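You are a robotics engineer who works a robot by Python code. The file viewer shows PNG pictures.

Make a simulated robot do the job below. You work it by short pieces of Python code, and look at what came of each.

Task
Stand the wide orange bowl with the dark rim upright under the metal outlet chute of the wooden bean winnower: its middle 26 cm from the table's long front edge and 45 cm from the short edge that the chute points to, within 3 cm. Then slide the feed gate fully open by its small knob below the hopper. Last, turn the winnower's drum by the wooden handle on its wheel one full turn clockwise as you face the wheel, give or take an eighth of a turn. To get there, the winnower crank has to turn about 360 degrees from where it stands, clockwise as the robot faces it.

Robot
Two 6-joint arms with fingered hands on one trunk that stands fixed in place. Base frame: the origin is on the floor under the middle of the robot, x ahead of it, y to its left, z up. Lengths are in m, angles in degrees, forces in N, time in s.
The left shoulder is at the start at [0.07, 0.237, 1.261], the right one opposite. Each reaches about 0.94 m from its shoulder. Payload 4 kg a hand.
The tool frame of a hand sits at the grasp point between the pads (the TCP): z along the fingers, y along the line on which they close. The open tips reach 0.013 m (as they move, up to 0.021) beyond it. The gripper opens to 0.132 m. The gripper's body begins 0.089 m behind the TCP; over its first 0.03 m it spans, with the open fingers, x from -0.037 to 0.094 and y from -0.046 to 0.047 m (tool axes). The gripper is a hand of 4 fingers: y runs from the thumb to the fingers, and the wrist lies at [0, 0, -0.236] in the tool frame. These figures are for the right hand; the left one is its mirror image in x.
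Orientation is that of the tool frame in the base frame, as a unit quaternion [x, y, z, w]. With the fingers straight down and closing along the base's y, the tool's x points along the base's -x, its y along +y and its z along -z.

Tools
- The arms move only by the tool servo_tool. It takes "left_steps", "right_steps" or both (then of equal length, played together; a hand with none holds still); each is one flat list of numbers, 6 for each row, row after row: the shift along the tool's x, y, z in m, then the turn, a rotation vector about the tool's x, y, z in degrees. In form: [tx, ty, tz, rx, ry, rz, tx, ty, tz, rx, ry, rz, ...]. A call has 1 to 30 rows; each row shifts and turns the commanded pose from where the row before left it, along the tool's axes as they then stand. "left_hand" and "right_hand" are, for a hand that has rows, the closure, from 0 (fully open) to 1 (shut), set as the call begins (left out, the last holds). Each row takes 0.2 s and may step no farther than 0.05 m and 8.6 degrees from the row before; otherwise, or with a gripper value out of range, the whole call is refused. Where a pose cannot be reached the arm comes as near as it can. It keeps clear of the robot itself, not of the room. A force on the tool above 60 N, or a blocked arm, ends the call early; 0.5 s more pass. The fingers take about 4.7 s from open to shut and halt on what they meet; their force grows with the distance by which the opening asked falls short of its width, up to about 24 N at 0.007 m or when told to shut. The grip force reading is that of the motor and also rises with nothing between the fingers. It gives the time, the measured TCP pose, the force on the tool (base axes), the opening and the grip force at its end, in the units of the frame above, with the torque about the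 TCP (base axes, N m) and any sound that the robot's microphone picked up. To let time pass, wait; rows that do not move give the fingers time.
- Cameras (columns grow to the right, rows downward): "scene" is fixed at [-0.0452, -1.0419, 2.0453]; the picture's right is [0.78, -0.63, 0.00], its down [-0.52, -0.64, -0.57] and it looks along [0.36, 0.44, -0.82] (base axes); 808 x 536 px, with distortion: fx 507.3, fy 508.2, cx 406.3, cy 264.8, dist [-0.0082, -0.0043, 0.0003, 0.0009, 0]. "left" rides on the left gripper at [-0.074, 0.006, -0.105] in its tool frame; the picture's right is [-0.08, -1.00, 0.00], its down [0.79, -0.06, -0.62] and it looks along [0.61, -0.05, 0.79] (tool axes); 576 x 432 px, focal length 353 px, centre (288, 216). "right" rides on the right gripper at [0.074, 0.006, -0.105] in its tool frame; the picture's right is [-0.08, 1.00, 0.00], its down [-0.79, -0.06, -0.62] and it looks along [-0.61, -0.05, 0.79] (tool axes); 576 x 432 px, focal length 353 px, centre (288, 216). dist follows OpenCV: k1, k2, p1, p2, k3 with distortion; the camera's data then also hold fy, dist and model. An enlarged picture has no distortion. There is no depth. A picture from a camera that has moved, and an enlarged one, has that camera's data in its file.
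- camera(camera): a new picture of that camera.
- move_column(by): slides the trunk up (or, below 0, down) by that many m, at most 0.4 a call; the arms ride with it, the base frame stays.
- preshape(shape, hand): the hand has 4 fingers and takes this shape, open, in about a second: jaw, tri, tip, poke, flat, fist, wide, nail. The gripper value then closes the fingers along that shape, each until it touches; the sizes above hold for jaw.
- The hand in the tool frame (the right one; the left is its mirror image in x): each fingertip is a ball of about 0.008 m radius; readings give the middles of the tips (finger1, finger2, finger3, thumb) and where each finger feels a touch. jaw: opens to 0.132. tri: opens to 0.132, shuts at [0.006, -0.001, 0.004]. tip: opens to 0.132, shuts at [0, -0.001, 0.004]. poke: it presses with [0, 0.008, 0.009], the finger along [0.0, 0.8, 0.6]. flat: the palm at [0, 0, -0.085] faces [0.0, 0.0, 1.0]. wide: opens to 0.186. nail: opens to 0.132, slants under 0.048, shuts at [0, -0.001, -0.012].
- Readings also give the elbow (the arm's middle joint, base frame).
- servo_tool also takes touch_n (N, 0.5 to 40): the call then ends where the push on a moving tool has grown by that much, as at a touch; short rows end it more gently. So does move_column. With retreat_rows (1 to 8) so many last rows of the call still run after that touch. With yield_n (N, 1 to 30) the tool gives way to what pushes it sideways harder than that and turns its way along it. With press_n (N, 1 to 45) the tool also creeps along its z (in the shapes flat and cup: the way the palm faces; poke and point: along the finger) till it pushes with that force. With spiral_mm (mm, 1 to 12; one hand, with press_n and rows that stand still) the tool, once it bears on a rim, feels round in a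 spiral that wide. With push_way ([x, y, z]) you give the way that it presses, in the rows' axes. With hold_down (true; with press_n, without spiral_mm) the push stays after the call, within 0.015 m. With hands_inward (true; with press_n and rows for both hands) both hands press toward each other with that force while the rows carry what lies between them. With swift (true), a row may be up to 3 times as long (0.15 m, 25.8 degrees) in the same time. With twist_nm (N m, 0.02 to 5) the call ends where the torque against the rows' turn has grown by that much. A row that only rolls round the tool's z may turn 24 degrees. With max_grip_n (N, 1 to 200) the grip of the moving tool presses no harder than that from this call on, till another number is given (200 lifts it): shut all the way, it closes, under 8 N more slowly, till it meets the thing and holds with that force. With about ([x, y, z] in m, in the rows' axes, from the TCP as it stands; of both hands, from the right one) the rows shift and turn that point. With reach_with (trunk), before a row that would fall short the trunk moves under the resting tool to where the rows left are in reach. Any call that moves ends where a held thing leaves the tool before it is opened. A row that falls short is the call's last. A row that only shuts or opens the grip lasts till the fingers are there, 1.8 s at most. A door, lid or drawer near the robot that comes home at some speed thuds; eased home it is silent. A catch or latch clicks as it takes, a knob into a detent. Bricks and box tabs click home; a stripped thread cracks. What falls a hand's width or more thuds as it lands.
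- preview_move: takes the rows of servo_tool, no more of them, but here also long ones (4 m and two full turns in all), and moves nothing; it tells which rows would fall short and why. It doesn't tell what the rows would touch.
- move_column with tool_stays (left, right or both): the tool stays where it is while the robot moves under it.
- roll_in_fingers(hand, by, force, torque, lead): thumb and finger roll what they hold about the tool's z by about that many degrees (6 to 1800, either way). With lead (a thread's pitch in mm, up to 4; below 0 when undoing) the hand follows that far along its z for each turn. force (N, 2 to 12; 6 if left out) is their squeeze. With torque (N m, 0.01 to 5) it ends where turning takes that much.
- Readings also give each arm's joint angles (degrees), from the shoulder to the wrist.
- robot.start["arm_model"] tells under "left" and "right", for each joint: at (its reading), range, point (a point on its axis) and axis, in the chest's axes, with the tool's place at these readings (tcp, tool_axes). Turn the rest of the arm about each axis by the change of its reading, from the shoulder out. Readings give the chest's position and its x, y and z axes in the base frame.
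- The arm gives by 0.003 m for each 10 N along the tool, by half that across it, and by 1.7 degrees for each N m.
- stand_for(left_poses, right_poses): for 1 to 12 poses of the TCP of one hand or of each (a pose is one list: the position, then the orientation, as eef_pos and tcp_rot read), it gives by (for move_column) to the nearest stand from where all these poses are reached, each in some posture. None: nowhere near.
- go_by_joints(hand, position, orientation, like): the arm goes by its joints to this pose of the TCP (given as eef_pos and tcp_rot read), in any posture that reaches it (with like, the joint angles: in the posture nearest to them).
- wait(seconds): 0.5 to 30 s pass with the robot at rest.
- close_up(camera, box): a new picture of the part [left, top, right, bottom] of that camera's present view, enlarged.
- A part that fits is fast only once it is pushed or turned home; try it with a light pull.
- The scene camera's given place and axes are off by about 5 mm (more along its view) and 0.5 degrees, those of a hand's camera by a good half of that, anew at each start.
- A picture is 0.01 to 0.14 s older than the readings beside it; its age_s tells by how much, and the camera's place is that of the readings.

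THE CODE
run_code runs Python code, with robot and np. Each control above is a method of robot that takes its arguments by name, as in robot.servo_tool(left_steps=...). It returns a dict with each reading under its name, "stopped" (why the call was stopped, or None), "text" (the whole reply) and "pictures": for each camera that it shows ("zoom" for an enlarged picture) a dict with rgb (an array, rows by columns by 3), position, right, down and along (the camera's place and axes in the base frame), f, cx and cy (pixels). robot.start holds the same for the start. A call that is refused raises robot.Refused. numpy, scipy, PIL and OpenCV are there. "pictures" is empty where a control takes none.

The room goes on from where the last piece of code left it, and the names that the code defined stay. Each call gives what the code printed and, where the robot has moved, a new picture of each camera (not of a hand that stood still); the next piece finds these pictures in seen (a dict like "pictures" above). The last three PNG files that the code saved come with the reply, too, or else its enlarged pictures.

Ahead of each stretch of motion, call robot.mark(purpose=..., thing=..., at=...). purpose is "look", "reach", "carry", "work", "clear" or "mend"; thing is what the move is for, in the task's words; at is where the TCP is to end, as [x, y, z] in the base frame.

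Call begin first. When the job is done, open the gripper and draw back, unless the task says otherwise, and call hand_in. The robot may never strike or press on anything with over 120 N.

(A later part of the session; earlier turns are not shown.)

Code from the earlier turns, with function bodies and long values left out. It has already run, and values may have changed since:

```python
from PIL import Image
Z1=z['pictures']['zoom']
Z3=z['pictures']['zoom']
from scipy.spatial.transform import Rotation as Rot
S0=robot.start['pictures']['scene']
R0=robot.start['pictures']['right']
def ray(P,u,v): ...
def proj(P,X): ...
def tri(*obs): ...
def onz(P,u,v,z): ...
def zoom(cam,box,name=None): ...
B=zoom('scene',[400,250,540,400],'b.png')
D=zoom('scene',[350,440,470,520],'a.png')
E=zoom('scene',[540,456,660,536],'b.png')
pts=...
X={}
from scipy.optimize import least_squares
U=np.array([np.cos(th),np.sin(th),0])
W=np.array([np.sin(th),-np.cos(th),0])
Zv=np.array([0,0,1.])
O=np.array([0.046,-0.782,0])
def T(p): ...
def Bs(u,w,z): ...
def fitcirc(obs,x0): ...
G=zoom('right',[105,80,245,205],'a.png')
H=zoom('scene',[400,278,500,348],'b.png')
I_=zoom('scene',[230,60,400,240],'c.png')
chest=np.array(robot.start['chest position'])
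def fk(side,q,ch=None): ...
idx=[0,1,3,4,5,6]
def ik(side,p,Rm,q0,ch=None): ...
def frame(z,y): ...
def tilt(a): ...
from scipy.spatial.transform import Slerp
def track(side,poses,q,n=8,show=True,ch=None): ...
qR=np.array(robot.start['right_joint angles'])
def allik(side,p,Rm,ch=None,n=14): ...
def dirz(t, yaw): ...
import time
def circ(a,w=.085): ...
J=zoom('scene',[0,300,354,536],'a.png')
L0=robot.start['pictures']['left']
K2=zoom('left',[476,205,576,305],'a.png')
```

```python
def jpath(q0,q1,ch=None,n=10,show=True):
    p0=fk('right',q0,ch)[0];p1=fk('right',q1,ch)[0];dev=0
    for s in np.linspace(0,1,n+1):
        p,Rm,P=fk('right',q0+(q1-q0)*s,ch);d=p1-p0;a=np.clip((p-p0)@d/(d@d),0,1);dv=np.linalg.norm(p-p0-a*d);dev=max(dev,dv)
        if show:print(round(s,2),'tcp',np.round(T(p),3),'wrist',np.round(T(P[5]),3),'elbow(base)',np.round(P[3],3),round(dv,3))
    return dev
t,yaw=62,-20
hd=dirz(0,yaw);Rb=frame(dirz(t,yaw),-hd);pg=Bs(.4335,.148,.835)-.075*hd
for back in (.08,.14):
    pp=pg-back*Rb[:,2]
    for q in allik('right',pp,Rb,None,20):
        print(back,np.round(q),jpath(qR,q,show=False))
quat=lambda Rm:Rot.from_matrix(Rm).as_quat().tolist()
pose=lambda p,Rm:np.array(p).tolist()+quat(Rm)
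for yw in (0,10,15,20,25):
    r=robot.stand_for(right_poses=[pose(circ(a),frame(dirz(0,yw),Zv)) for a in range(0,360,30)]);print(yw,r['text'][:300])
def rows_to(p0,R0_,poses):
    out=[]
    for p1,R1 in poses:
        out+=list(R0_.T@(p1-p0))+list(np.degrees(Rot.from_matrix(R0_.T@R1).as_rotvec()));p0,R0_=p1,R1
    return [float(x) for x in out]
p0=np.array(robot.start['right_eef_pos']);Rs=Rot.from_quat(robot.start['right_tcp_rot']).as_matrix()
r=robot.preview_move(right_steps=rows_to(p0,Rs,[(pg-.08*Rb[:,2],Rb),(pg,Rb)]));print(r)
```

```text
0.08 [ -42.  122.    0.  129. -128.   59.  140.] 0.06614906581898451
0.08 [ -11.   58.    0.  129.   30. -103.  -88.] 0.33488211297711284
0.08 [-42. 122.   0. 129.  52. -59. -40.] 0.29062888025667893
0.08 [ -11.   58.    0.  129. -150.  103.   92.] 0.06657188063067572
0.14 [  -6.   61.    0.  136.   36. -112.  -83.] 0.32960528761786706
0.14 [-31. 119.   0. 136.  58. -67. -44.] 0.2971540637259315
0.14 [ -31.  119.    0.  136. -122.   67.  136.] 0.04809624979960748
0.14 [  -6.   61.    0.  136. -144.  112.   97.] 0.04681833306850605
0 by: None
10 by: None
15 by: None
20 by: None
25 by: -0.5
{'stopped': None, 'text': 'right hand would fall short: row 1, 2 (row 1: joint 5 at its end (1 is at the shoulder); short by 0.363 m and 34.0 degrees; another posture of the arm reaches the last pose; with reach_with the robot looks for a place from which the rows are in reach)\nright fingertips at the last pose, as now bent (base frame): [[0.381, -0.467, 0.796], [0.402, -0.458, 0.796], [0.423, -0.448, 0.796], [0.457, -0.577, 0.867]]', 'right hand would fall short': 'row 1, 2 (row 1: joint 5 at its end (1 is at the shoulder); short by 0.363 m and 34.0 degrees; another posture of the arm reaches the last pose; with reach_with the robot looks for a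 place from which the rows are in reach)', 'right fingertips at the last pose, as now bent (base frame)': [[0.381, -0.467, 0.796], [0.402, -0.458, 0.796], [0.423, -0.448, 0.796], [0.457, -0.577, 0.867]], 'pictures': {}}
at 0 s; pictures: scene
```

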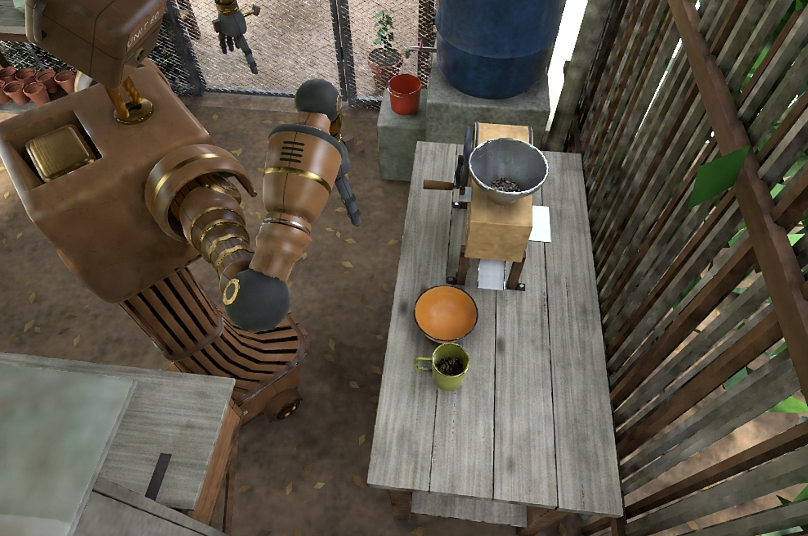

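```python
t0=time.time()
for yw in (0,20,30,40):
    print(yw,[robot.stand_for(right_poses=[pose(circ(a),frame(dirz(0,yw),Zv))])['by'] for a in range(0,360,45)], time.time()-t0)
    q=np.array([19,-18,0,66,-110,-53,0.]);o=[]
    for a in range(0,360,45):
        q,e=ik('right',circ(a),frame(dirz(0,yw),Zv),q);o.append(np.round(q[:2]).astype(int).tolist())
    print('   ',o)
```

```text
0 [-0.6, -0.6, None, None, -0.4, -0.4, -0.4, -0.6] 1.4142074584960938
    [[19, -18], [34, -21], [41, -23], [36, -23], [26, -23], [14, -21], [5, -15], [7, -15]]
20 [-0.6, -0.6, -0.5, -0.4, -0.3, 0.0, 0.0, 0.0] 2.9318008422851562
    [[9, -12], [21, -17], [26, -21], [25, -23], [19, -20], [8, -9], [-2, -3], [0, -6]]
30 [0.0, -0.5, -0.4, -0.3, -0.2, 0.0, 0.0, 0.0] 4.3752806186676025
    [[7, -8], [17, -14], [23, -18], [23, -19], [17, -12], [6, 1], [-4, 7], [-3, 1]]
40 [0.0, -0.3, -0.3, -0.2, 0.0, 0.0, 0.0, 0.0] 5.828559637069702
    [[5, -2], [16, -9], [21, -13], [22, -13], [17, -3], [5, 13], [-6, 18], [-4, 8]]
at 0 s; pictures: scene
```

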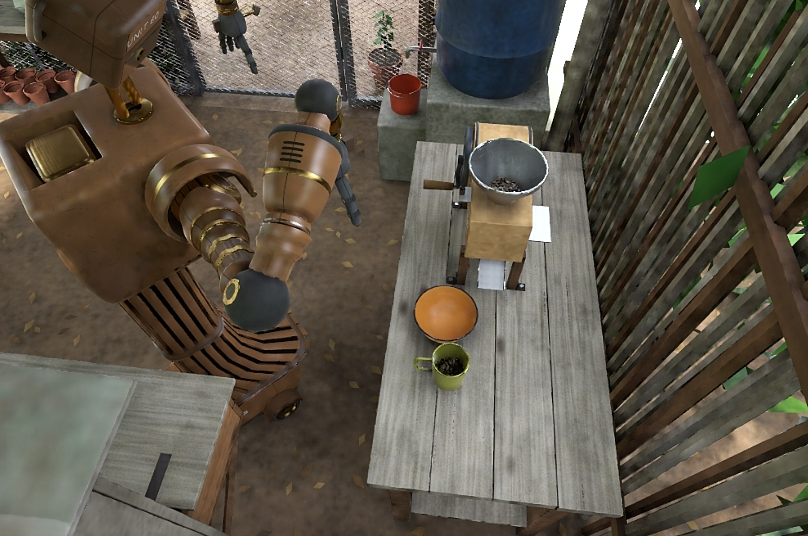

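```python
def ii(q):return np.round(q[idx]).astype(int).tolist()
qs=np.array([-11,58,0,129,-150,103,92.])
for h in (0,.08):
  ch=chest+[0,0,h]
  for t,yaw in ((62,-10),(62,-20),(70,-20),(70,-30),(75,-30),(70,-10),(70,0)):
    hd=dirz(0,yaw);Rb=frame(dirz(t,yaw),-hd);o=[]
    for p in (Bs(.4335,.148,.835)-.075*hd-.07*Rb[:,2],Bs(.4335,.148,.835)-.075*hd,Bs(.45,.26,.835)-.075*hd,Bs(.45,.26,.835)-.075*hd-.07*Rb[:,2]):
        q,e=ik('right',p,Rb,qs,ch);o.append((ii(q),round(float(e),3)))
    print(h,t,yaw,o)
print('gate')
for h in (0,.08):
  ch=chest+[0,0,h]
  for t,yaw in ((20,30),(20,40),(35,30),(35,40),(45,30),(45,40),(20,50)):
    Rg=frame(dirz(t,yaw),np.cross(Zv,dirz(0,yaw)));o=[]
    for p in (Bs(.655,.162,1.094)-.05*Rg[:,2],Bs(.655,.162,1.094),Bs(.655,.10,1.094),Bs(.655,.10,1.094)-.03*Rg[:,2]):
        q,e=ik('right',p,Rg,np.array([15,35,0,125,-150,90,120.]),ch);o.append((ii(q),round(float(e),3)))
    print(h,t,yaw,o)
```

```text
0 62 -10 [([-30, 90, 130, -139, 76, 109], 0.005), ([-22, 64, 120, -151, 80, 86], 0.0), ([0, 50, 98, -154, 82, 63], 0.0), ([-3, 60, 110, -146, 88, 72], 0.0)]
0 62 -20 [([-11, 57, 127, -152, 102, 91], 0.0), ([-12, 50, 117, -159, 93, 84], 0.0), ([6, 43, 95, -162, 89, 67], 0.0), ([6, 48, 106, -158, 100, 71], 0.0)]
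0 70 -20 [([-11, 68, 123, -135, 94, 95], 0.0), ([-11, 56, 114, -145, 91, 84], 0.0), ([10, 45, 91, -153, 92, 64], 0.0), ([10, 50, 101, -147, 100, 69], 0.0)]
0 70 -30 [([-1, 52, 119, -145, 109, 93], 0.0), ([-4, 47, 111, -152, 100, 87], 0.0), ([15, 40, 87, -159, 96, 70], 0.0), ([17, 43, 96, -156, 107, 73], 0.0)]
0 75 -30 [([-1, 58, 116, -135, 105, 94], 0.0), ([-3, 51, 109, -144, 98, 88], 0.0), ([17, 42, 84, -154, 97, 69], 0.0), ([19, 45, 92, -150, 107, 72], 0.0)]
0 70 -10 [([-25, 90, 125, -126, 74, 100], 0.01), ([-20, 68, 116, -138, 78, 83], 0.0), ([4, 51, 93, -146, 86, 58], 0.0), ([2, 60, 104, -137, 91, 66], 0.0)]
0 70 0 [([-26, 90, 124, -126, 74, 91], 0.029), ([-36, 90, 117, -132, 57, 90], 0.004), ([-1, 57, 95, -138, 78, 51], 0.0), ([-9, 74, 105, -126, 76, 63], 0.0)]
0.08 62 -10 [([-23, 56, 123, -158, 83, 85], 0.0), ([-19, 46, 110, -164, 77, 74], 0.0), ([0, 41, 89, -162, 74, 58], 0.0), ([-4, 49, 103, -157, 82, 66], 0.0)]
0.08 62 -20 [([-14, 44, 119, -164, 94, 83], 0.003), ([-13, 42, 107, -164, 83, 78], 0.011), ([5, 39, 86, -164, 78, 64], 0.01), ([3, 41, 99, -164, 90, 69], 0.003)]
0.08 70 -20 [([-12, 51, 116, -150, 93, 84], 0.0), ([-10, 43, 105, -157, 86, 76], 0.0), ([9, 38, 81, -160, 82, 61], 0.0), ([7, 43, 94, -155, 92, 66], 0.0)]
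0.08 70 -30 [([-4, 42, 112, -157, 101, 86], 0.0), ([-5, 38, 102, -162, 91, 82], 0.0), ([14, 35, 77, -164, 86, 68], 0.002), ([13, 38, 89, -162, 97, 72], 0.0)]
0.08 75 -30 [([-4, 47, 110, -148, 99, 88], 0.0), ([-4, 41, 100, -154, 91, 81], 0.0), ([16, 36, 74, -159, 87, 66], 0.0), ([15, 40, 86, -155, 97, 70], 0.0)]
0.08 70 -10 [([-21, 64, 119, -143, 80, 84], 0.0), ([-16, 49, 107, -152, 78, 71], 0.0), ([4, 43, 84, -153, 78, 53], 0.0), ([1, 50, 97, -147, 85, 61], 0.0)]
0.08 70 0 [([-40, 90, 120, -136, 56, 96], 0.002), ([-22, 56, 108, -147, 69, 66], 0.0), ([0, 47, 86, -147, 72, 45], 0.0), ([-6, 58, 99, -139, 77, 55], 0.0)]
gate
0 20 30 [([-1, 68, 134, -164, 66, 152], 0.009), ([7, 53, 124, -164, 63, 134], 0.01), ([2, 56, 134, -164, 70, 140], 0.019), ([-1, 63, 140, -164, 72, 149], 0.017)]
0 20 40 [([-9, 85, 131, -164, 51, 165], 0.018), ([0, 65, 123, -159, 48, 140], 0.0), ([-5, 68, 133, -164, 55, 149], 0.005), ([-8, 78, 138, -164, 59, 160], 0.015)]
0 35 30 [([16, 56, 129, -149, 85, 133], 0.0), ([18, 46, 121, -155, 83, 123], 0.0), ([15, 43, 132, -159, 90, 127], 0.0), ([14, 49, 136, -155, 93, 132], 0.0)]
0 35 40 [([0, 90, 127, -134, 53, 148], 0.001), ([14, 57, 119, -141, 70, 121], 0.0), ([9, 60, 130, -144, 74, 131], 0.0), ([2, 80, 135, -140, 64, 148], 0.0)]
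0 45 30 [([28, 47, 123, -145, 101, 123], 0.0), ([27, 41, 116, -151, 96, 117], 0.0), ([23, 39, 127, -153, 103, 122], 0.0), ([24, 43, 131, -150, 106, 125], 0.0)]
0 45 40 [([23, 60, 121, -130, 87, 121], 0.0), ([24, 49, 114, -138, 87, 112], 0.0), ([20, 51, 126, -139, 91, 121], 0.0), ([19, 58, 130, -133, 90, 127], 0.0)]
0 20 50 [([-12, 90, 126, -164, 39, 165], 0.04), ([-12, 85, 119, -160, 27, 156], 0.0), ([-12, 83, 130, -164, 40, 159], 0.014), ([-11, 86, 135, -164, 48, 163], 0.034)]
0.08 20 30 [([-6, 61, 128, -164, 59, 145], 0.03), ([0, 49, 118, -164, 54, 131], 0.026), ([-4, 52, 128, -164, 60, 137], 0.038), ([-7, 58, 134, -164, 64, 144], 0.04)]
0.08 20 40 [([-11, 70, 126, -164, 46, 150], 0.022), ([-4, 54, 117, -164, 42, 132], 0.005), ([-9, 56, 127, -164, 49, 136], 0.02), ([-11, 65, 132, -164, 53, 146], 0.029)]
0.08 35 30 [([5, 52, 127, -158, 76, 133], 0.0), ([9, 42, 118, -162, 73, 123], 0.0), ([3, 41, 128, -164, 78, 127], 0.005), ([2, 45, 134, -164, 81, 132], 0.002)]
0.08 35 40 [([-5, 73, 125, -146, 55, 140], 0.0), ([5, 52, 116, -149, 62, 119], 0.0), ([-1, 52, 127, -154, 66, 128], 0.0), ([-6, 66, 133, -153, 63, 141], 0.0)]
0.08 45 30 [([15, 47, 122, -150, 89, 125], 0.0), ([17, 40, 114, -156, 85, 118], 0.0), ([12, 37, 125, -159, 91, 122], 0.0), ([11, 41, 130, -156, 94, 126], 0.0)]
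0.08 45 40 [([10, 60, 121, -136, 76, 122], 0.0), ([14, 47, 113, -143, 77, 112], 0.0), ([8, 48, 124, -146, 81, 120], 0.0), ([6, 56, 129, -142, 80, 127], 0.0)]
0.08 20 50 [([-16, 78, 120, -164, 30, 153], 0.028), ([-9, 62, 114, -154, 28, 128], 0.0), ([-14, 65, 124, -164, 34, 141], 0.01), ([-16, 72, 129, -164, 40, 148], 0.03)]
at 0 s; pictures: none, as the robot has not moved
```

```python
def Rcr(beta,psi):
    b,s=np.radians(beta),np.radians(psi);r=U*np.sin(s)-Zv*np.cos(s)
    return frame(W*np.cos(b)+r*np.sin(b),U*np.cos(s)+Zv*np.sin(s))
for beta,psi in ((90,30),(90,45),(75,45),(60,60),(60,75),(55,90),(50,90),(70,60)):
    q=np.array([30,0,0,90,-30,50,120.]);Q=[];E_=[]
    for a in range(0,360,30):
        q,e=ik('right',circ(a),Rcr(beta,psi),q);Q.append(q);E_.append(e)
    Q=np.array(Q)
    print(beta,psi,ii(Q.min(0)),ii(Q.max(0)),round(max(E_),4),robot.stand_for(right_poses=[pose(circ(a),Rcr(beta,psi)) for a in range(0,360,30)])['by'])
t,yaw=70,-24
hd=dirz(0,yaw);Rb=frame(dirz(t,yaw),-hd);pg=Bs(.4335,.148,.835)-.080*hd
pp=pg-.085*Rb[:,2];qpre,e=ik('right',pp,Rb,qs);print(qpre,e);jpath(qR,qpre)
```

```text
90 30 [29, 1, 57, -159, 89, 137] [61, 30, 98, -127, 115, 152] 0.0058 0.1
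90 45 [20, 5, 68, -145, 77, 134] [52, 40, 101, -111, 101, 154] 0.0 -0.1
75 45 [14, -1, 80, -163, 70, 142] [47, 39, 113, -129, 99, 162] 0.0 0.0
60 60 [2, -2, 87, -164, 45, 148] [34, 38, 122, -146, 79, 172] 0.0176 0.0
60 75 [-4, -3, 86, -164, 27, 143] [27, 41, 119, -135, 60, 172] 0.0228 0.0
55 90 [-7, -5, 81, -164, 9, 106] [22, 35, 115, -99, 39, 172] 0.0283 -0.1
50 90 [-6, -6, 81, -164, 6, 124] [22, 32, 115, -120, 38, 172] 0.0417 0.0
70 60 [4, 0, 85, -158, 49, 142] [37, 45, 118, -128, 80, 170] 0.0 0.0
[  -5.428    61.155     0.      123.9918 -137.6482  103.5218   95.0782] 4.2988556344606487e-13
0.0 tcp [ 0.444 -0.114  1.258] wrist [ 0.444 -0.114  1.495] elbow(base) [ 0.027 -0.578  1.365] 0.0
0.1 tcp [ 0.457 -0.082  1.233] wrist [ 0.458 -0.091  1.469] elbow(base) [ 0.051 -0.586  1.345] 0.021
0.2 tcp [ 0.47  -0.052  1.205] wrist [ 0.47 -0.07  1.44] elbow(base) [ 0.072 -0.591  1.322] 0.038
0.3 tcp [ 0.481 -0.026  1.174] wrist [ 0.482 -0.053  1.409] elbow(base) [ 0.089 -0.594  1.295] 0.051
0.4 tcp [ 0.49  -0.004  1.14 ] wrist [ 0.492 -0.038  1.374] elbow(base) [ 0.102 -0.595  1.267] 0.059
0.5 tcp [0.497 0.015 1.105] wrist [ 0.5   -0.026  1.337] elbow(base) [ 0.111 -0.593  1.237] 0.062
0.6 tcp [0.5   0.03  1.068] wrist [ 0.507 -0.018  1.299] elbow(base) [ 0.115 -0.589  1.205] 0.06
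0.7 tcp [0.5   0.041 1.03 ] wrist [ 0.511 -0.014  1.259] elbow(base) [ 0.114 -0.583  1.174] 0.053
0.8 tcp [0.497 0.048 0.991] wrist [ 0.513 -0.014  1.219] elbow(base) [ 0.109 -0.574  1.143] 0.041
0.9 tcp [0.489 0.05  0.953] wrist [ 0.513 -0.018  1.178] elbow(base) [ 0.099 -0.563  1.114] 0.023
1.0 tcp [0.478 0.048 0.915] wrist [ 0.511 -0.025  1.137] elbow(base) [ 0.085 -0.55   1.086] 0.0
at 0 s; pictures: scene
```

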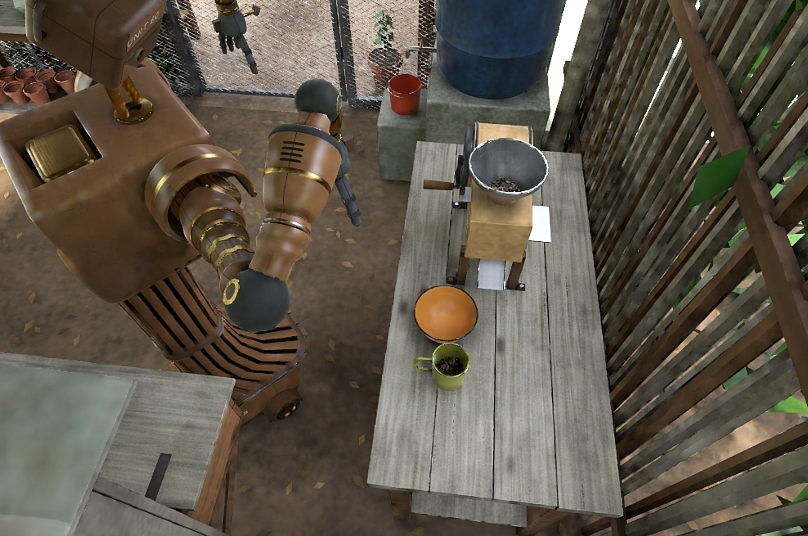

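```python
last=None
def rep(r):
    global last
    last=r
    print('stopped',r['stopped'],'t',r['t'],'tcp(T)',T(r['right_eef_pos']),'F',r['right_ft_force'],'M',r['right_moment'],'open',r['right_opening'],'grip',r['right_grip_force'],'q',r['right_joint angles'])
    print('tips',r['right_fingertips'],{k:v for k,v in r.items() if 'touch' in k or 'sound' in k or 'mean' in k},'chest',r['chest position'])
def cur():return np.array(last['right_eef_pos']),Rot.from_quat(last['right_tcp_rot']).as_matrix()
robot.mark(purpose='reach',thing='wide orange bowl',at=pg.tolist())
r=robot.go_by_joints(hand='right',position=pp.tolist(),orientation=quat(Rb),like=qpre.tolist());rep(r);print(r['text'])
```

```text
stopped None t 3.1 tcp(T) [0.4775 0.0495 0.9152] F [0.5, -0.2, -0.1] M [0.04, 0.02, -0.01] open 0.1318 grip 0.0 q [-5.0, 60.7, 0.0, 123.8, -137.8, 103.8, 94.7]
tips [[0.0233, 0.0741, 0.0055], [0.0001, 0.0732, 0.0048], [-0.023, 0.0736, 0.0052], [-0.001, -0.0752, 0.0041]] {} chest [0.001, 0.0002, 1.2604]
t: 3.1
left_eef_pos: [0.4353, 0.3697, 1.1277]
left_tcp_rot: [0.0, 1.0, -0.001, -0.001]
left_ft_force: [0.2, -0.1, 0.4]
left_moment: [-0.02, -0.02, 0.01]
left_opening: 0.1319
left_grip_force: 0.0
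left_shape: jaw
left_fingertips: [[-0.0232, 0.0747, 0.0052], [-0.0008, 0.0742, 0.0054], [0.0229, 0.074, 0.0049], [-0.0013, -0.077, 0.0054]]
left_joint angles: [-10.0, 141.1, 0.0, 120.4, -47.0, 57.6, -68.0]
left_elbow: [0.1494, 0.4608, 1.5286]
right_eef_pos: [0.4213, -0.4826, 0.9152]
right_tcp_rot: [-0.175, 0.969, -0.17, 0.032]
right_ft_force: [0.5, -0.2, -0.1]
right_moment: [0.04, 0.02, -0.01]
right_opening: 0.1318
right_grip_force: 0.0
right_shape: jaw
right_fingertips: [[0.0233, 0.0741, 0.0055], [0.0001, 0.0732, 0.0048], [-0.023, 0.0736, 0.0052], [-0.001, -0.0752, 0.0041]]
right_joint angles: [-5.0, 60.7, 0.0, 123.8, -137.8, 103.8, 94.7]
right_elbow: [0.0855, -0.5489, 1.0847]
trunk travel left (down, up): [-0.744, 0.196]
chest position: [0.001, 0.0002, 1.2604]
chest axes: [[1.0, 0.0002, -0.0002], [-0.0002, 1.0, 0.0], [0.0002, 0.0, 1.0]]
at 3 s; pictures: scene, right
```

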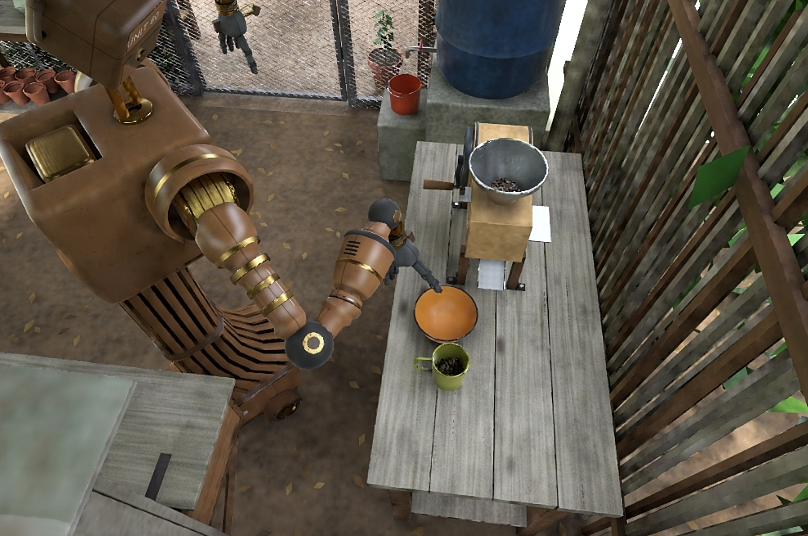

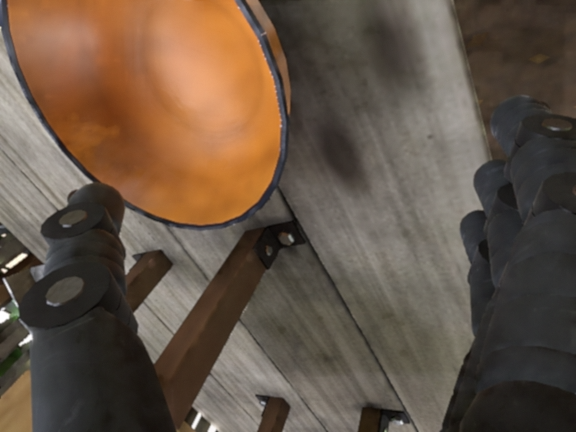

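```python
R1=seen['right']
print('boltA',T(tri((R1,286,238),(Z3,397,260))[0]),tri((R1,286,238),(Z3,397,260))[1],T(tri((R1,286,238),(B,334,104))[0]),tri((R1,286,238),(B,334,104))[1])
oR1=(R1,[(3,25),(22,82),(60,146),(150,216),(200,227),(245,216),(277,175),(285,125),(274,70),(245,8)])
oG=(G,[(90,190),(107,120),(170,68),(250,54),(350,83),(440,163),(470,260),(440,338),(330,391),(215,368),(125,285)])
oH=(H,[(128,260),(160,155),(260,76),(370,57),(500,98),(590,195),(614,290),(570,402),(400,483),(260,452),(165,372)])
for o in ([oR1,oG],[oR1,oH],[oR1,oG,oH]):
    b=fitcirc(o,[0.45,-0.58,0.85,0.085]);print(T(b[0][:3]),b[0][3],b[1])
for zt in (.775,.78,.785):
    print(zt,T(onz(R1,452,5,zt)),T(onz(R1,487,150,zt)),T(onz(Z3,305,5,zt)),T(onz(Z3,570,232,zt)))
M1=zoom('scene',[360,200,480,320],'a.png')
p,Rm=cur();print(proj(M1,p+Rm@np.array(last['right_fingertips'][3])))
```

```text
boltA [0.5751 0.1494 0.8008] [0.0006, 0.0006] [0.5842 0.1591 0.7905] [0.0016, 0.0016]
[0.4294 0.1394 0.8639] 0.08340384626011231 0.001834945827247511
[0.4324 0.1486 0.8573] 0.08542575166712149 0.00565850591862474
[0.4317 0.1469 0.8576] 0.08519710620650436 0.005828990337893913
0.775 [ 0.4619 -0.0105  0.775 ] [ 0.5525 -0.0104  0.775 ] [ 0.351  -0.0034  0.775 ] [ 0.7147 -0.0026  0.775 ]
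0.78 [ 0.4612 -0.0107  0.78  ] [ 0.5499 -0.0106  0.78  ] [ 0.3514 -0.0048  0.78  ] [ 0.712 -0.004  0.78 ]
0.785 [ 0.4605 -0.0109  0.785 ] [ 0.5472 -0.0108  0.785 ] [ 0.3518 -0.0062  0.785 ] [ 0.7092 -0.0054  0.785 ]
[469.2048 405.7777]
at 3 s; pictures: a.png
```

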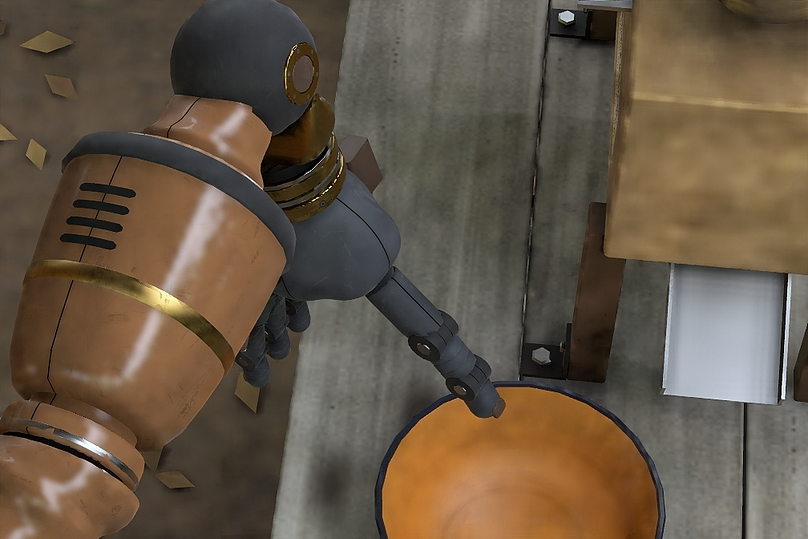

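```python
p1,Rm1=cur();p0=np.array(robot.start['right_eef_pos'])
print('cam in M1',proj(M1,R1['position']),'mirror',proj(M1,p1+Rm1@[-.074,.006,-.105]),'cam in I',proj(I_,R0['position']),'mirror',proj(I_,p0+Rs@[-.074,.006,-.105]))
def intool(P,p,Rm):
    Q=dict(P);Q['position']=Rm.T@(P['position']-p)
    for k in('right','down','along'):Q[k]=Rm.T@P[k]
    return Q
print('box in tool',tri((intool(M1,p1,Rm1),358,162),(intool(I_,p0,Rs),503,250)))
M2=zoom('scene',[385,220,475,305],'a.png')
M3=zoom('scene',[190,0,310,80],'b.png')
pl=np.array(last['left_eef_pos']);Rl=Rot.from_quat(last['left_tcp_rot']).as_matrix()
print([proj(M3,pl+Rl@np.array(t)) for t in last['left_fingertips']],proj(M3,L0['position']))
print([proj(M2,p1+Rm1@np.array(t)) for t in last['right_fingertips']])
print([proj(R1,p1+Rm1@np.array(t)) for t in last['right_fingertips']])
print([proj(I_,p0+Rs@np.array(t)) for t in last['right_fingertips']])
```

```text
cam in M1 [224.5287 343.7277] mirror [362.5455 159.0071] cam in I [327.2298 356.5762] mirror [520.6266 254.8313]
box in tool (array([-0.0496, -0.0141, -0.1333]), [0.0026, 0.0026])
[array([298.3254, 334.7542]), array([256.1781, 352.8169]), array([210.3278, 370.4278]), array([415.4123, 502.7555])] [406.8203 130.0832]
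[array([112.3436, 411.6078]), array([141.9215, 371.7795]), array([169.3471, 333.7876]), array([432.4698, 446.168 ])]
[array([505.5496, 115.8561]), array([484.6681, 178.4633]), array([470.11 , 226.754]), array([ 86.738 , 207.7822])]
[array([367.2926, 381.2888]), array([395.225 , 366.4316]), array([421.8799, 351.9138]), array([516.5948, 488.9854])]
at 3 s; pictures: a.png, b.png
```

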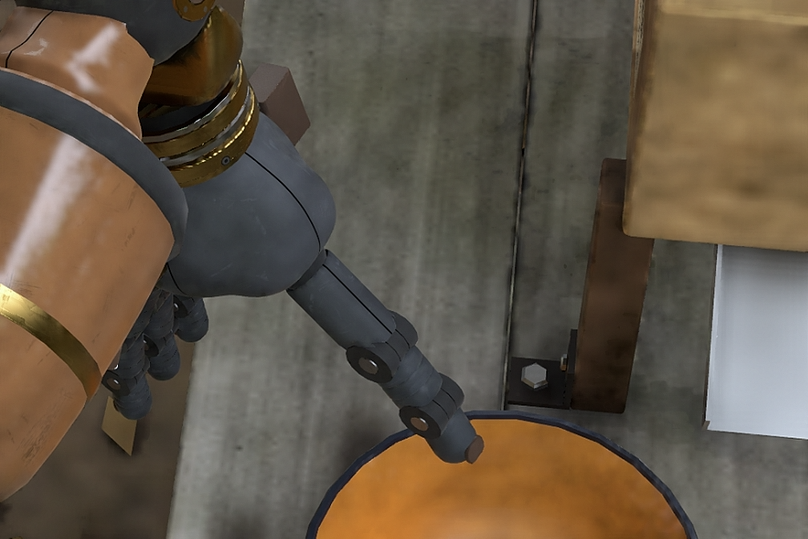

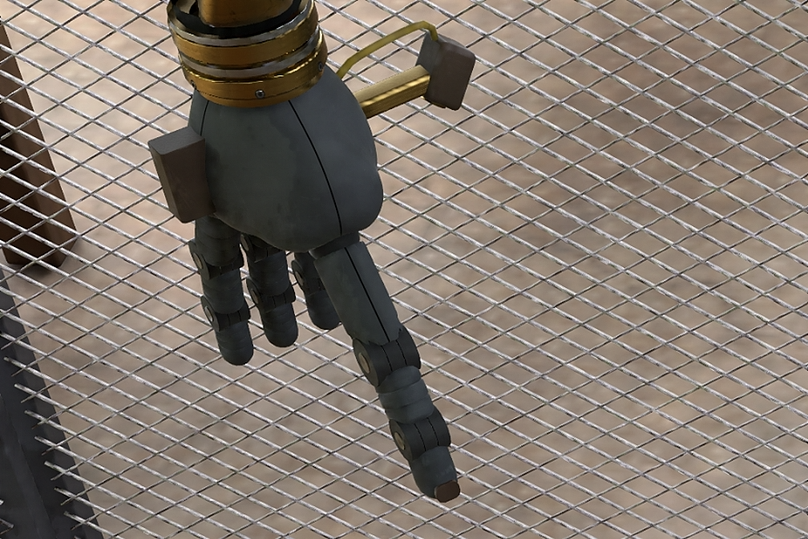

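```python
def isscene(P):return abs(P['position'][2]-2.0453)<1e-3
def corr(P,x):
    d=x[:6] if isscene(P) else x[6:12]
    Mx=np.c_[P['right'],P['down'],P['along']];Q=dict(P);Q['position']=P['position']+Mx@d[:3]
    M_=Mx@Rot.from_rotvec(d[3:]).as_matrix();Q['right'],Q['down'],Q['along']=M_.T;return Q
ft=np.array(last['right_fingertips']);fl=np.array(last['left_fingertips'])
known=[(M2,p1+Rm1@t,uv,.001) for t,uv in zip(ft,[(133,401),(164,364),(192,326),(456,441)])]
known+=[(M3,pl+Rl@t,uv,.001) for t,uv in zip(fl,[(325,313),(281,330),(236,348),(437,480)])]
known+=[(I_,p0+Rs@ft[3],(527,483),.0015)]
known+=[(R1,p1+Rm1@t,uv,.001) for t,uv in zip(ft,[(519,121),(496,181),(480,229),(98,208)])]
pts.pop('boxtop2',None)
pts['boltA']=((M2,534,375),(Z3,397,260),(R1,286,238))
circs=[oR1,oG,oH]
def perr(P,X_,uv):
    o,d=ray(P,*uv);v=X_-o;v=v-d*(v@d);return np.array([v@P['right'],v@P['down']])
def resid(x):
    r=list(x[:3]/[.005,.005,.008])+list(x[3:6]/np.radians(.5))+list(x[6:9]/.003)+list(x[9:12]/np.radians(.3))
    for P,X_,uv,s in known:r+=list(perr(corr(P,x),X_,uv)/s)
    for k,o in pts.items():
        oo=[(corr(P,x),u,v) for P,u,v in o];X_,_=tri(*oo)
        for P,u,v in oo:r+=list(perr(P,X_,(u,v))/.0012)
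    for P,l in circs:
        Q=corr(P,x)
        for u,v in l:r.append((np.linalg.norm(onz(Q,u,v,x[14])[:2]-x[12:14])-x[15])/.002)
    return np.array(r)
sol=least_squares(resid,np.r_[np.zeros(12),.45,-.58,.855,.085],loss='soft_l1',x_scale=.005);CX=sol.x
print(CX[:3],np.degrees(CX[3:6]),CX[6:9],np.degrees(CX[9:12]),np.abs(sol.fun).max(),sol.cost)
c=lambda P:corr(P,CX)
def tric(*o):return tri(*[(c(P),u,v) for P,u,v in o])
for k,o in pts.items():
    X[k],e=tric(*o);print(k,T(X[k]),e)
print('bowl',T(CX[12:15]),CX[15])
for zt in (0.775,0.78,0.785,.79):
    print(zt,[T(onz(c(P),u,v,zt))[:2] for P,u,v in ((D,114,293),(E,559,398),(Z1,206,85),(Z1,648,118),(R1,452,5),(R1,487,150),(Z3,305,5),(Z3,570,232))])
```

```text
[-0.0013 -0.0008  0.0091] [-0.1838 -0.3516 -0.3066] [-0.0037 -0.0007 -0.    ] [ 0.0429 -0.17   -0.0879] 1.3385451991558557 7.879809195325544
boltA [0.5677 0.1476 0.8089] [0.0006, 0.0005, 0.0006]
boltB [0.8538 0.145  0.814 ] [0.0001, 0.0001]
hend [0.8249 0.0408 0.9211] [0.0004, 0.0004]
hbase [0.8278 0.1307 0.9182] [0.0006, 0.0006]
knob [0.6394 0.1511 1.1126] [0.0006, 0.0006]
gap [1.1375 0.1303 0.8085] [0.0005, 0.0005]
hub [0.8268 0.1353 1.0293] [0.0002, 0.0002]
g1 [0.616  0.1448 1.0914] [0.0004, 0.0004]
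g2 [0.6645 0.1442 1.0925] [0.0003, 0.0003]
g3 [0.617  0.175  1.0908] [0.0001, 0.0001]
g4 [0.6668 0.1742 1.0912] [0.0002, 0.0002]
ch1 [0.4777 0.2164 0.9261] [0.0006, 0.0006]
ch2 [0.4778 0.2846 0.9264] [0.0003, 0.0003]
boxtop [0.5485 0.1772 1.0956] [0.0011, 0.0011]
boxbot [0.5473 0.1769 0.9535] [0.0003, 0.0003]
bowl [0.4252 0.1407 0.8667] 0.08298403013506583
0.775 [array([-0.0005, -0.0054]), array([0.0021, 0.5814]), array([ 1.1726, -0.0165]), array([1.1782, 0.5712]), array([ 0.4593, -0.0069]), array([ 0.5501, -0.0068]), array([ 0.346 , -0.0005]), array([0.7091, 0.0003])]
0.78 [array([-0.0014, -0.005 ]), array([0.0011, 0.5796]), array([ 1.1671, -0.016 ]), array([1.1725, 0.5694]), array([ 0.4586, -0.0071]), array([ 0.5475, -0.007 ]), array([ 0.3464, -0.0019]), array([ 0.7064, -0.0012])]
0.785 [array([-0.0024, -0.0045]), array([0.0002, 0.5777]), array([ 1.1615, -0.0154]), array([1.1669, 0.5676]), array([ 0.4579, -0.0073]), array([ 0.5448, -0.0072]), array([ 0.3468, -0.0034]), array([ 0.7037, -0.0026])]
0.79 [array([-0.0033, -0.004 ]), array([-0.0008,  0.5759]), array([ 1.1559, -0.0149]), array([1.1613, 0.5658]), array([ 0.4572, -0.0075]), array([ 0.5422, -0.0074]), array([ 0.3472, -0.0048]), array([ 0.701 , -0.0041])]
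at 3 s; pictures: none, as the robot has not moved
```

```python
from scipy.interpolate import CubicSpline
from scipy.special import comb
def ease(n):
    s=np.linspace(0,1,n+1)[1:];return s*s*(3-2*s)
def bez(ctrl,Ra,Rb_,n,rs=(0,1)):
    ctrl=np.array(ctrl);m=len(ctrl)-1;sl=Slerp([0,1],Rot.from_matrix([Ra,Rb_]));out=[]
    for s in ease(n):
        p=sum(comb(m,i)*s**i*(1-s)**(m-i)*ctrl[i] for i in range(m+1))
        out.append((p,sl(np.clip((s-rs[0])/(rs[1]-rs[0]),0,1)).as_matrix()))
    return out
def check(poses,q=None,every=1):
    q=np.array(last['right_joint angles']) if q is None else q
    for i,(p,Rm) in enumerate(poses):
        q,e=ik('right',p,Rm,q,np.array(last['chest position']))
        if i%every==0 or i==len(poses)-1 or e>1e-3:print(i,np.round(T(p),3),ii(q),round(float(e),4))
    return q
def go(poses,**kw):
    p,Rm=cur();r=robot.servo_tool(right_steps=rows_to(p,Rm,poses),**kw);rep(r);return r
def prev(poses):
    p,Rm=cur();t=robot.preview_move(right_steps=rows_to(p,Rm,poses))['text'];print(t);return t
bc=CX[12:15].copy()
pg=np.r_[bc[:2],.848]-.078*hd
p,Rm=cur();path=bez([p,pg],Rm,Rb,10)
check(path,every=4);tx=prev(path)
if 'short by' not in tx:
    robot.mark(purpose='reach',thing='wide orange bowl',at=pg.tolist())
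    go(path,right_hand=0.66)
```

```text
0 [0.477 0.05  0.913] [-6, 62, 124, -137, 103, 95] 0.0
4 [0.467 0.059 0.882] [-9, 60, 120, -140, 98, 93] 0.0
8 [0.458 0.069 0.85 ] [-11, 58, 116, -144, 94, 90] 0.0
9 [0.457 0.069 0.848] [-11, 58, 116, -144, 94, 90] 0.0
every row is in reach
right fingertips at the last pose, as now bent (base frame): [[0.375, -0.455, 0.818], [0.396, -0.447, 0.818], [0.418, -0.439, 0.818], [0.445, -0.578, 0.87]]
stopped None t 5.5 tcp(T) [0.4566 0.0696 0.8475] F [-0.9, -1.4, 0.5] M [0.03, 0.05, -0.01] open 0.0453 grip 0.0 q [-10.7, 57.4, 0.0, 116.3, -143.9, 94.2, 90.1]
tips [[0.0232, 0.0293, 0.0051], [0.0, 0.0302, 0.0047], [-0.0232, 0.0299, 0.0047], [-0.0001, -0.0307, 0.003]] {} chest [0.001, 0.0002, 1.2604]
at 5 s; pictures: scene, right
```

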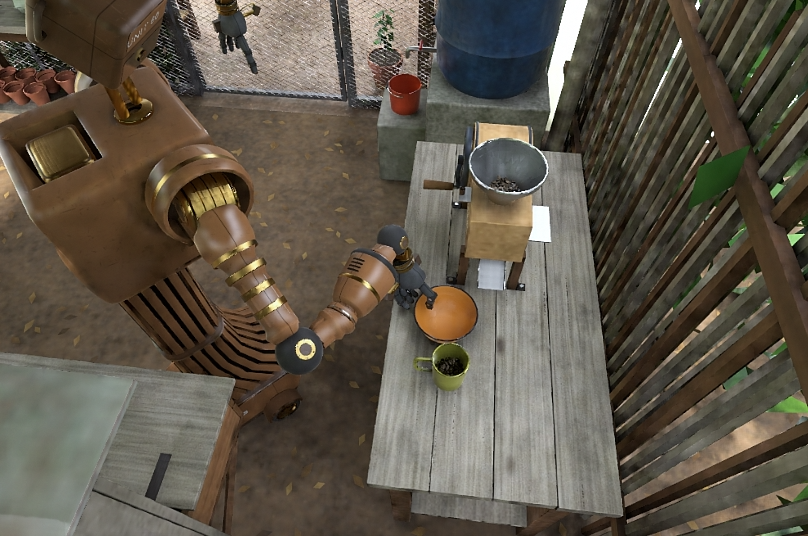

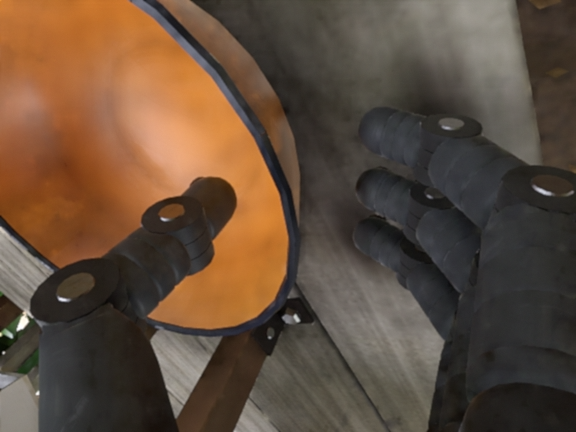

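```python
R2=seen['right'];p2,Rm2=cur()
oR2=(R2,[(143,2),(180,35),(218,73),(258,132),(283,185),(294,240),(288,285),(265,317),(225,332),(180,329),(40,256),(5,226)])
circs=[oR1,oG,oH,oR2]
pts['boltA']=((M2,534,375),(Z3,397,260),(R1,286,238),(R2,291,318))
def solve():
    global CX
    sol=least_squares(resid,CX,loss='soft_l1',x_scale=.005);CX=sol.x
    print(CX[:3],np.degrees(CX[3:6]),CX[6:9],np.degrees(CX[9:12]),np.abs(sol.fun).max(),sol.cost)
    for k,o in pts.items():
        X[k],e=tric(*o);print(k,T(X[k]),e)
    print('bowl',T(CX[12:15]),CX[15])
solve()
rim=CX[12:15]-CX[15]*hd;print('rim in tool',Rm2.T@(rim-p2))
Pt=intool(c(R2),p2,Rm2)
def onx(P,u,v,x):
    o,d=ray(P,u,v);return o+d*(x-o[0])/d[0]
print('thumb joints',onx(Pt,171,212,.010),onx(Pt,75,287,.011),'f1 joints',onx(Pt,451,123,.033),onx(Pt,552,185,.034))
M4=zoom('scene',[380,250,490,345],'a.png')
```

```text
[-0.0021 -0.0012  0.0074] [-0.2115 -0.3143 -0.3019] [-0.0036 -0.0004 -0.0001] [ 0.1016 -0.1446 -0.0477] 1.4184850249961203 11.716959578068352
boltA [0.5682 0.1482 0.8071] [0.0007, 0.0008, 0.0007, 0.0008]
boltB [0.8554 0.1455 0.812 ] [0.0001, 0.0001]
hend [0.8261 0.041  0.9198] [0.0005, 0.0005]
hbase [0.829  0.1311 0.9168] [0.0006, 0.0006]
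knob [0.6398 0.1514 1.1121] [0.0007, 0.0007]
gap [1.1398 0.1309 0.8065] [0.0006, 0.0006]
hub [0.8277 0.1357 1.0285] [0.0002, 0.0002]
g1 [0.6164 0.145  1.0909] [0.0003, 0.0003]
g2 [0.665  0.1445 1.0919] [0.0003, 0.0003]
g3 [0.6174 0.1753 1.0902] [0.0001, 0.0001]
g4 [0.6673 0.1746 1.0906] [0.0002, 0.0002]
ch1 [0.478  0.2168 0.9249] [0.0005, 0.0005]
ch2 [0.4781 0.2852 0.9252] [0.0004, 0.0004]
boxtop [0.5488 0.1775 1.095 ] [0.0011, 0.0011]
boxbot [0.5478 0.1773 0.9524] [0.0003, 0.0003]
bowl [0.4253 0.1413 0.8648] 0.08344735412426905
rim in tool [-0.0005 -0.0009 -0.018 ]
thumb joints [ 0.01   -0.0393 -0.0146] [ 0.011  -0.0553 -0.0455] f1 joints [ 0.033   0.0445 -0.0132] [ 0.034   0.0517 -0.0465]
at 5 s; pictures: a.png
```

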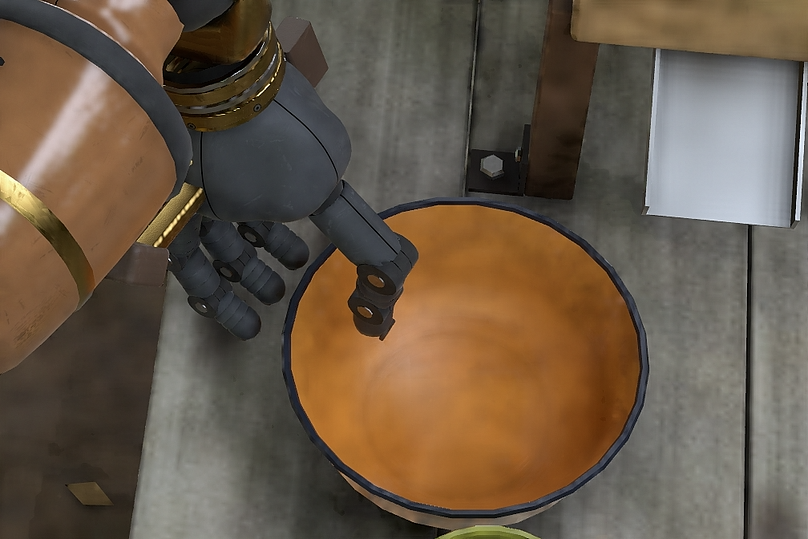

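```python
robot.mark(purpose='reach',thing='wide orange bowl',at=pg.tolist())
r=robot.servo_tool(right_steps=[0]*6,right_hand=1.0);rep(r);print(r['text'])
```

```text
stopped None t 8.7 tcp(T) [0.4568 0.0691 0.8478] F [1.1, 0.2, 0.8] M [0.08, 0.04, 0.03] open 0.0001 grip 23.9 q [-10.7, 57.5, 0.0, 116.4, -143.7, 94.2, 90.2]
tips [[0.0238, 0.0026, 0.0032], [-0.0001, 0.0073, 0.0053], [-0.0225, 0.0028, 0.0036], [-0.0008, -0.0077, 0.0029]] {'left_mean force': [-0.08, 0.06, -0.01], 'right_mean force': [0.03, -0.24, -0.07], 'right_touch': [[0.0216, -0.0028, 0.0041], [-0.0013, 0.0013, 0.0057], [-0.0229, -0.0038, 0.0038], [0.0009, -0.0025, 0.002]]} chest [0.0012, 0.0, 1.2604]
t: 8.7
left_eef_pos: [0.4355, 0.3695, 1.1277]
left_tcp_rot: [0.0, 1.0, -0.001, -0.001]
left_ft_force: [-0.2, 0.0, 0.6]
left_mean force: [-0.08, 0.06, -0.01]
left_moment: [0.0, 0.03, 0.0]
left_opening: 0.1319
left_grip_force: 0.0
left_shape: jaw
left_fingertips: [[-0.0232, 0.0747, 0.0052], [-0.0008, 0.0742, 0.0054], [0.0229, 0.074, 0.0049], [-0.0013, -0.077, 0.0054]]
left_joint angles: [-10.0, 141.1, 0.0, 120.4, -47.0, 57.6, -68.0]
left_elbow: [0.1494, 0.4608, 1.5286]
right_eef_pos: [0.4202, -0.5111, 0.8478]
right_tcp_rot: [-0.175, 0.969, -0.169, 0.03]
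right_ft_force: [1.1, 0.2, 0.8]
right_mean force: [0.03, -0.24, -0.07]
right_moment: [0.08, 0.04, 0.03]
right_opening: 0.0001
right_grip_force: 23.9
right_shape: jaw
right_fingertips: [[0.0238, 0.0026, 0.0032], [-0.0001, 0.0073, 0.0053], [-0.0225, 0.0028, 0.0036], [-0.0008, -0.0077, 0.0029]]
right_touch: [[0.0216, -0.0028, 0.0041], [-0.0013, 0.0013, 0.0057], [-0.0229, -0.0038, 0.0038], [0.0009, -0.0025, 0.002]]
right_joint angles: [-10.7, 57.5, 0.0, 116.4, -143.7, 94.2, 90.2]
right_elbow: [0.0648, -0.5395, 1.0673]
right joints allow a turn about the tool's z of: [80.0, -260.0]
trunk travel left (down, up): [-0.744, 0.196]
chest position: [0.0012, 0.0, 1.2604]
chest axes: [[1.0, 0.0002, -0.0004], [-0.0002, 1.0, 0.0002], [0.0004, -0.0002, 1.0]]
at 9 s; pictures: scene, right
```

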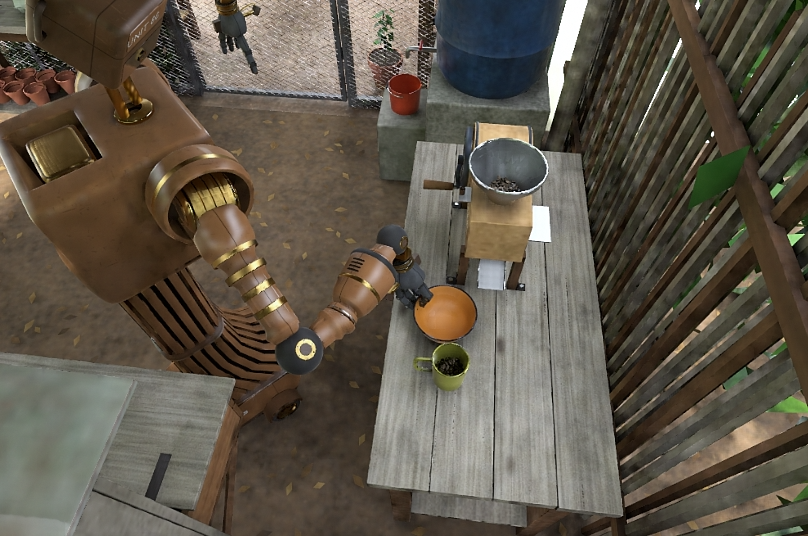

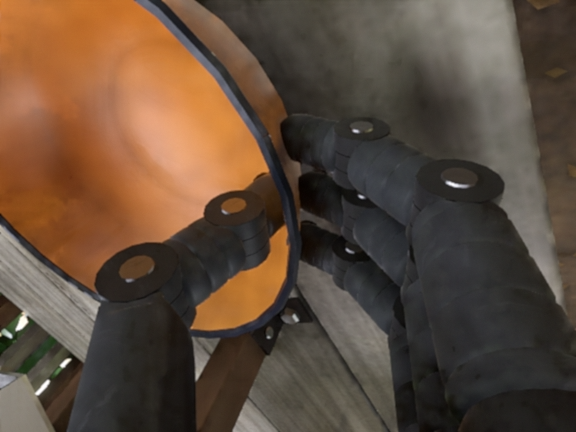

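```python
zt=.80
c1=onz(c(D),114,293,zt);c2=onz(c(E),559,398,zt);c3=onz(c(Z1),206,85,zt)
eu=(c3-c1)/np.linalg.norm(c3-c1);ew=(c2-c1)/np.linalg.norm(c2-c1)
tgt=c1+.45*eu+.26*ew;print('target',T(tgt),np.degrees(np.arctan2(eu[1],eu[0])),eu@ew)
p,Rm=cur();bc=CX[12:15].copy();off=p-bc;off[2]=0
# turn about the vertical so that the hand ends square to the front edge
Rz=Rot.from_rotvec([0,0,np.radians(19)]).as_matrix();print(T(O+Rz@hd))
pplace=tgt+Rz@off;pplace[2]=p[2];Rplace=Rz@Rm;print('place',T(pplace))
robot.mark(purpose='carry',thing='wide orange bowl',at=pplace.tolist())
go(bez([p,p+[0,0,.016],p+[0,0,.018]+.006*W],Rm,Rm,4))
M5=zoom('scene',[380,250,490,345],'a.png')
```

```text
target [0.4448 0.253  0.8   ] 45.01177065742676 -0.00486993444053579
[-0.0872  0.9962  0.    ]
place [0.4511 0.1744 0.8478]
stopped None t 10.0 tcp(T) [0.4578 0.0765 0.8659] F [-1.2, -1.4, -2.0] M [0.1, 0.04, -0.02] open 0.0001 grip 23.8 q [-9.3, 60.0, 0.0, 116.8, -141.2, 95.2, 90.8]
tips [[0.0238, 0.0026, 0.0032], [-0.0001, 0.0073, 0.0053], [-0.0235, 0.0019, 0.0031], [0.0003, -0.009, 0.0034]] {'right_touch': [[0.0222, -0.0023, 0.0051], [-0.0004, 0.0015, 0.0063], [-0.0224, -0.0022, 0.0042], [0.0012, -0.0033, 0.0023]]} chest [0.0012, 0.0, 1.2604]
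at 10 s; pictures: scene, right, a.png
```

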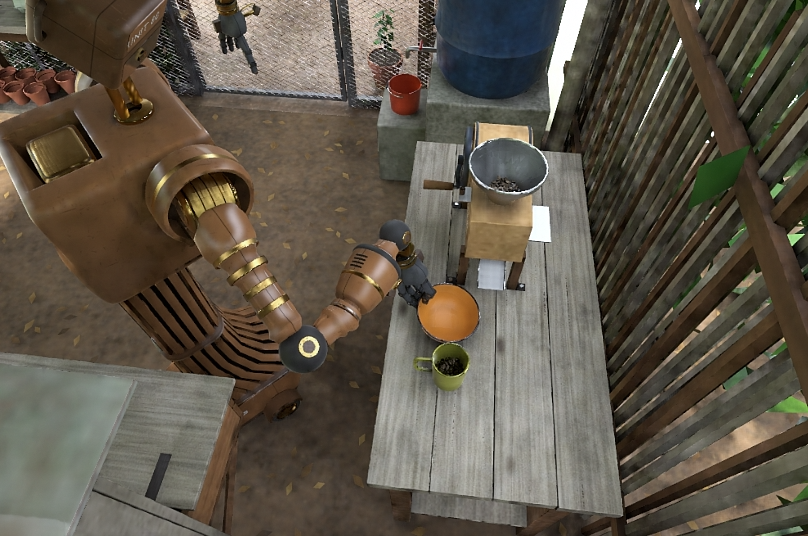

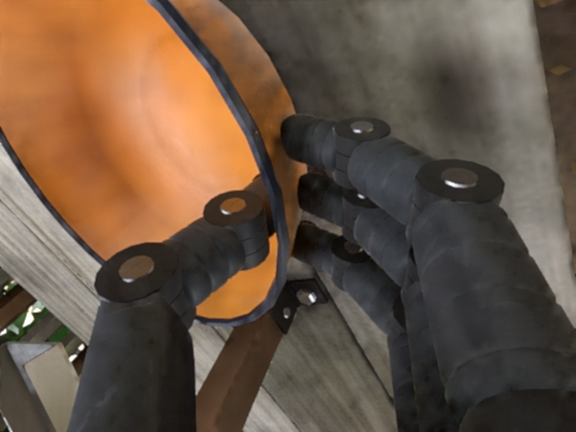

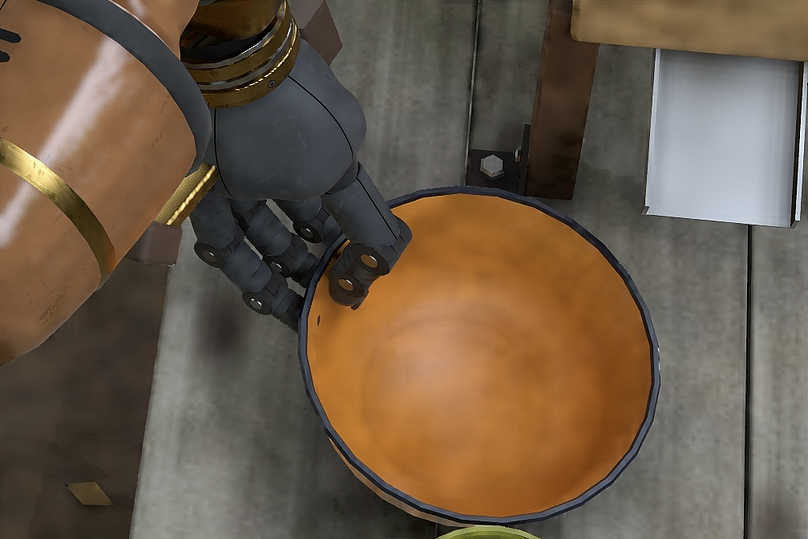

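```python
R3=seen['right'];p3,Rm3=cur()
def fitcirc3(obs,c0,R_=.0834):
    def res(x):
        n=np.array([x[3],x[4],1.]);n/=np.linalg.norm(n);r=[]
        for P,l in obs:
            for u,v in l:
                o,d=ray(c(P),u,v);q=o+d*((x[:3]-o)@n)/(d@n);r.append((np.linalg.norm(q-x[:3])-R_)*abs(d@n))
        return r
    s=least_squares(res,np.r_[c0,0,0]);x=s.x
    return x[:3],np.degrees(np.arctan(np.hypot(x[3],x[4]))),np.abs(s.fun).max()
f=fitcirc3([(R3,[(158,2),(185,35),(218,77),(257,142),(275,190),(283,245),(272,298),(240,321),(205,321),(95,255),(45,202),(2,135)]),(M5,[(302,340),(656,372),(470,189),(495,520),(345,242),(600,248),(610,478),(372,478)])],bc)
print(T(f[0]),f[1:])
Rcar=frame(dirz(60,-5),-dirz(0,-5))
p,Rm=cur()
path=bez([p,p+[0,0,.014]+.01*W,pplace+[0,0,.032]-.03*W,pplace+[0,0,.028]],Rm,Rcar,10,rs=(0,.8))
check(path)
```

```text
[0.4235 0.1485 0.8724] (np.float64(9.238551958428392), np.float64(0.0019306795394708545))
0 [0.458 0.077 0.867] [-10, 60, 117, -141, 95, 90] 0.0
1 [0.458 0.081 0.87 ] [-10, 61, 117, -141, 93, 89] 0.0
2 [0.457 0.089 0.873] [-11, 63, 117, -142, 91, 88] 0.0
3 [0.456 0.102 0.876] [-12, 65, 116, -142, 88, 85] 0.0
4 [0.454 0.118 0.878] [-13, 67, 115, -142, 84, 82] 0.0
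5 [0.453 0.136 0.878] [-13, 68, 113, -143, 80, 79] 0.0
6 [0.452 0.152 0.878] [-13, 68, 111, -144, 76, 75] 0.0
7 [0.451 0.164 0.877] [-11, 66, 109, -144, 76, 72] 0.0
8 [0.451 0.172 0.876] [-9, 65, 107, -145, 77, 70] 0.0
9 [0.451 0.174 0.876] [-9, 64, 107, -145, 77, 69] 0.0
at 10 s; pictures: none, as the robot has not moved
```

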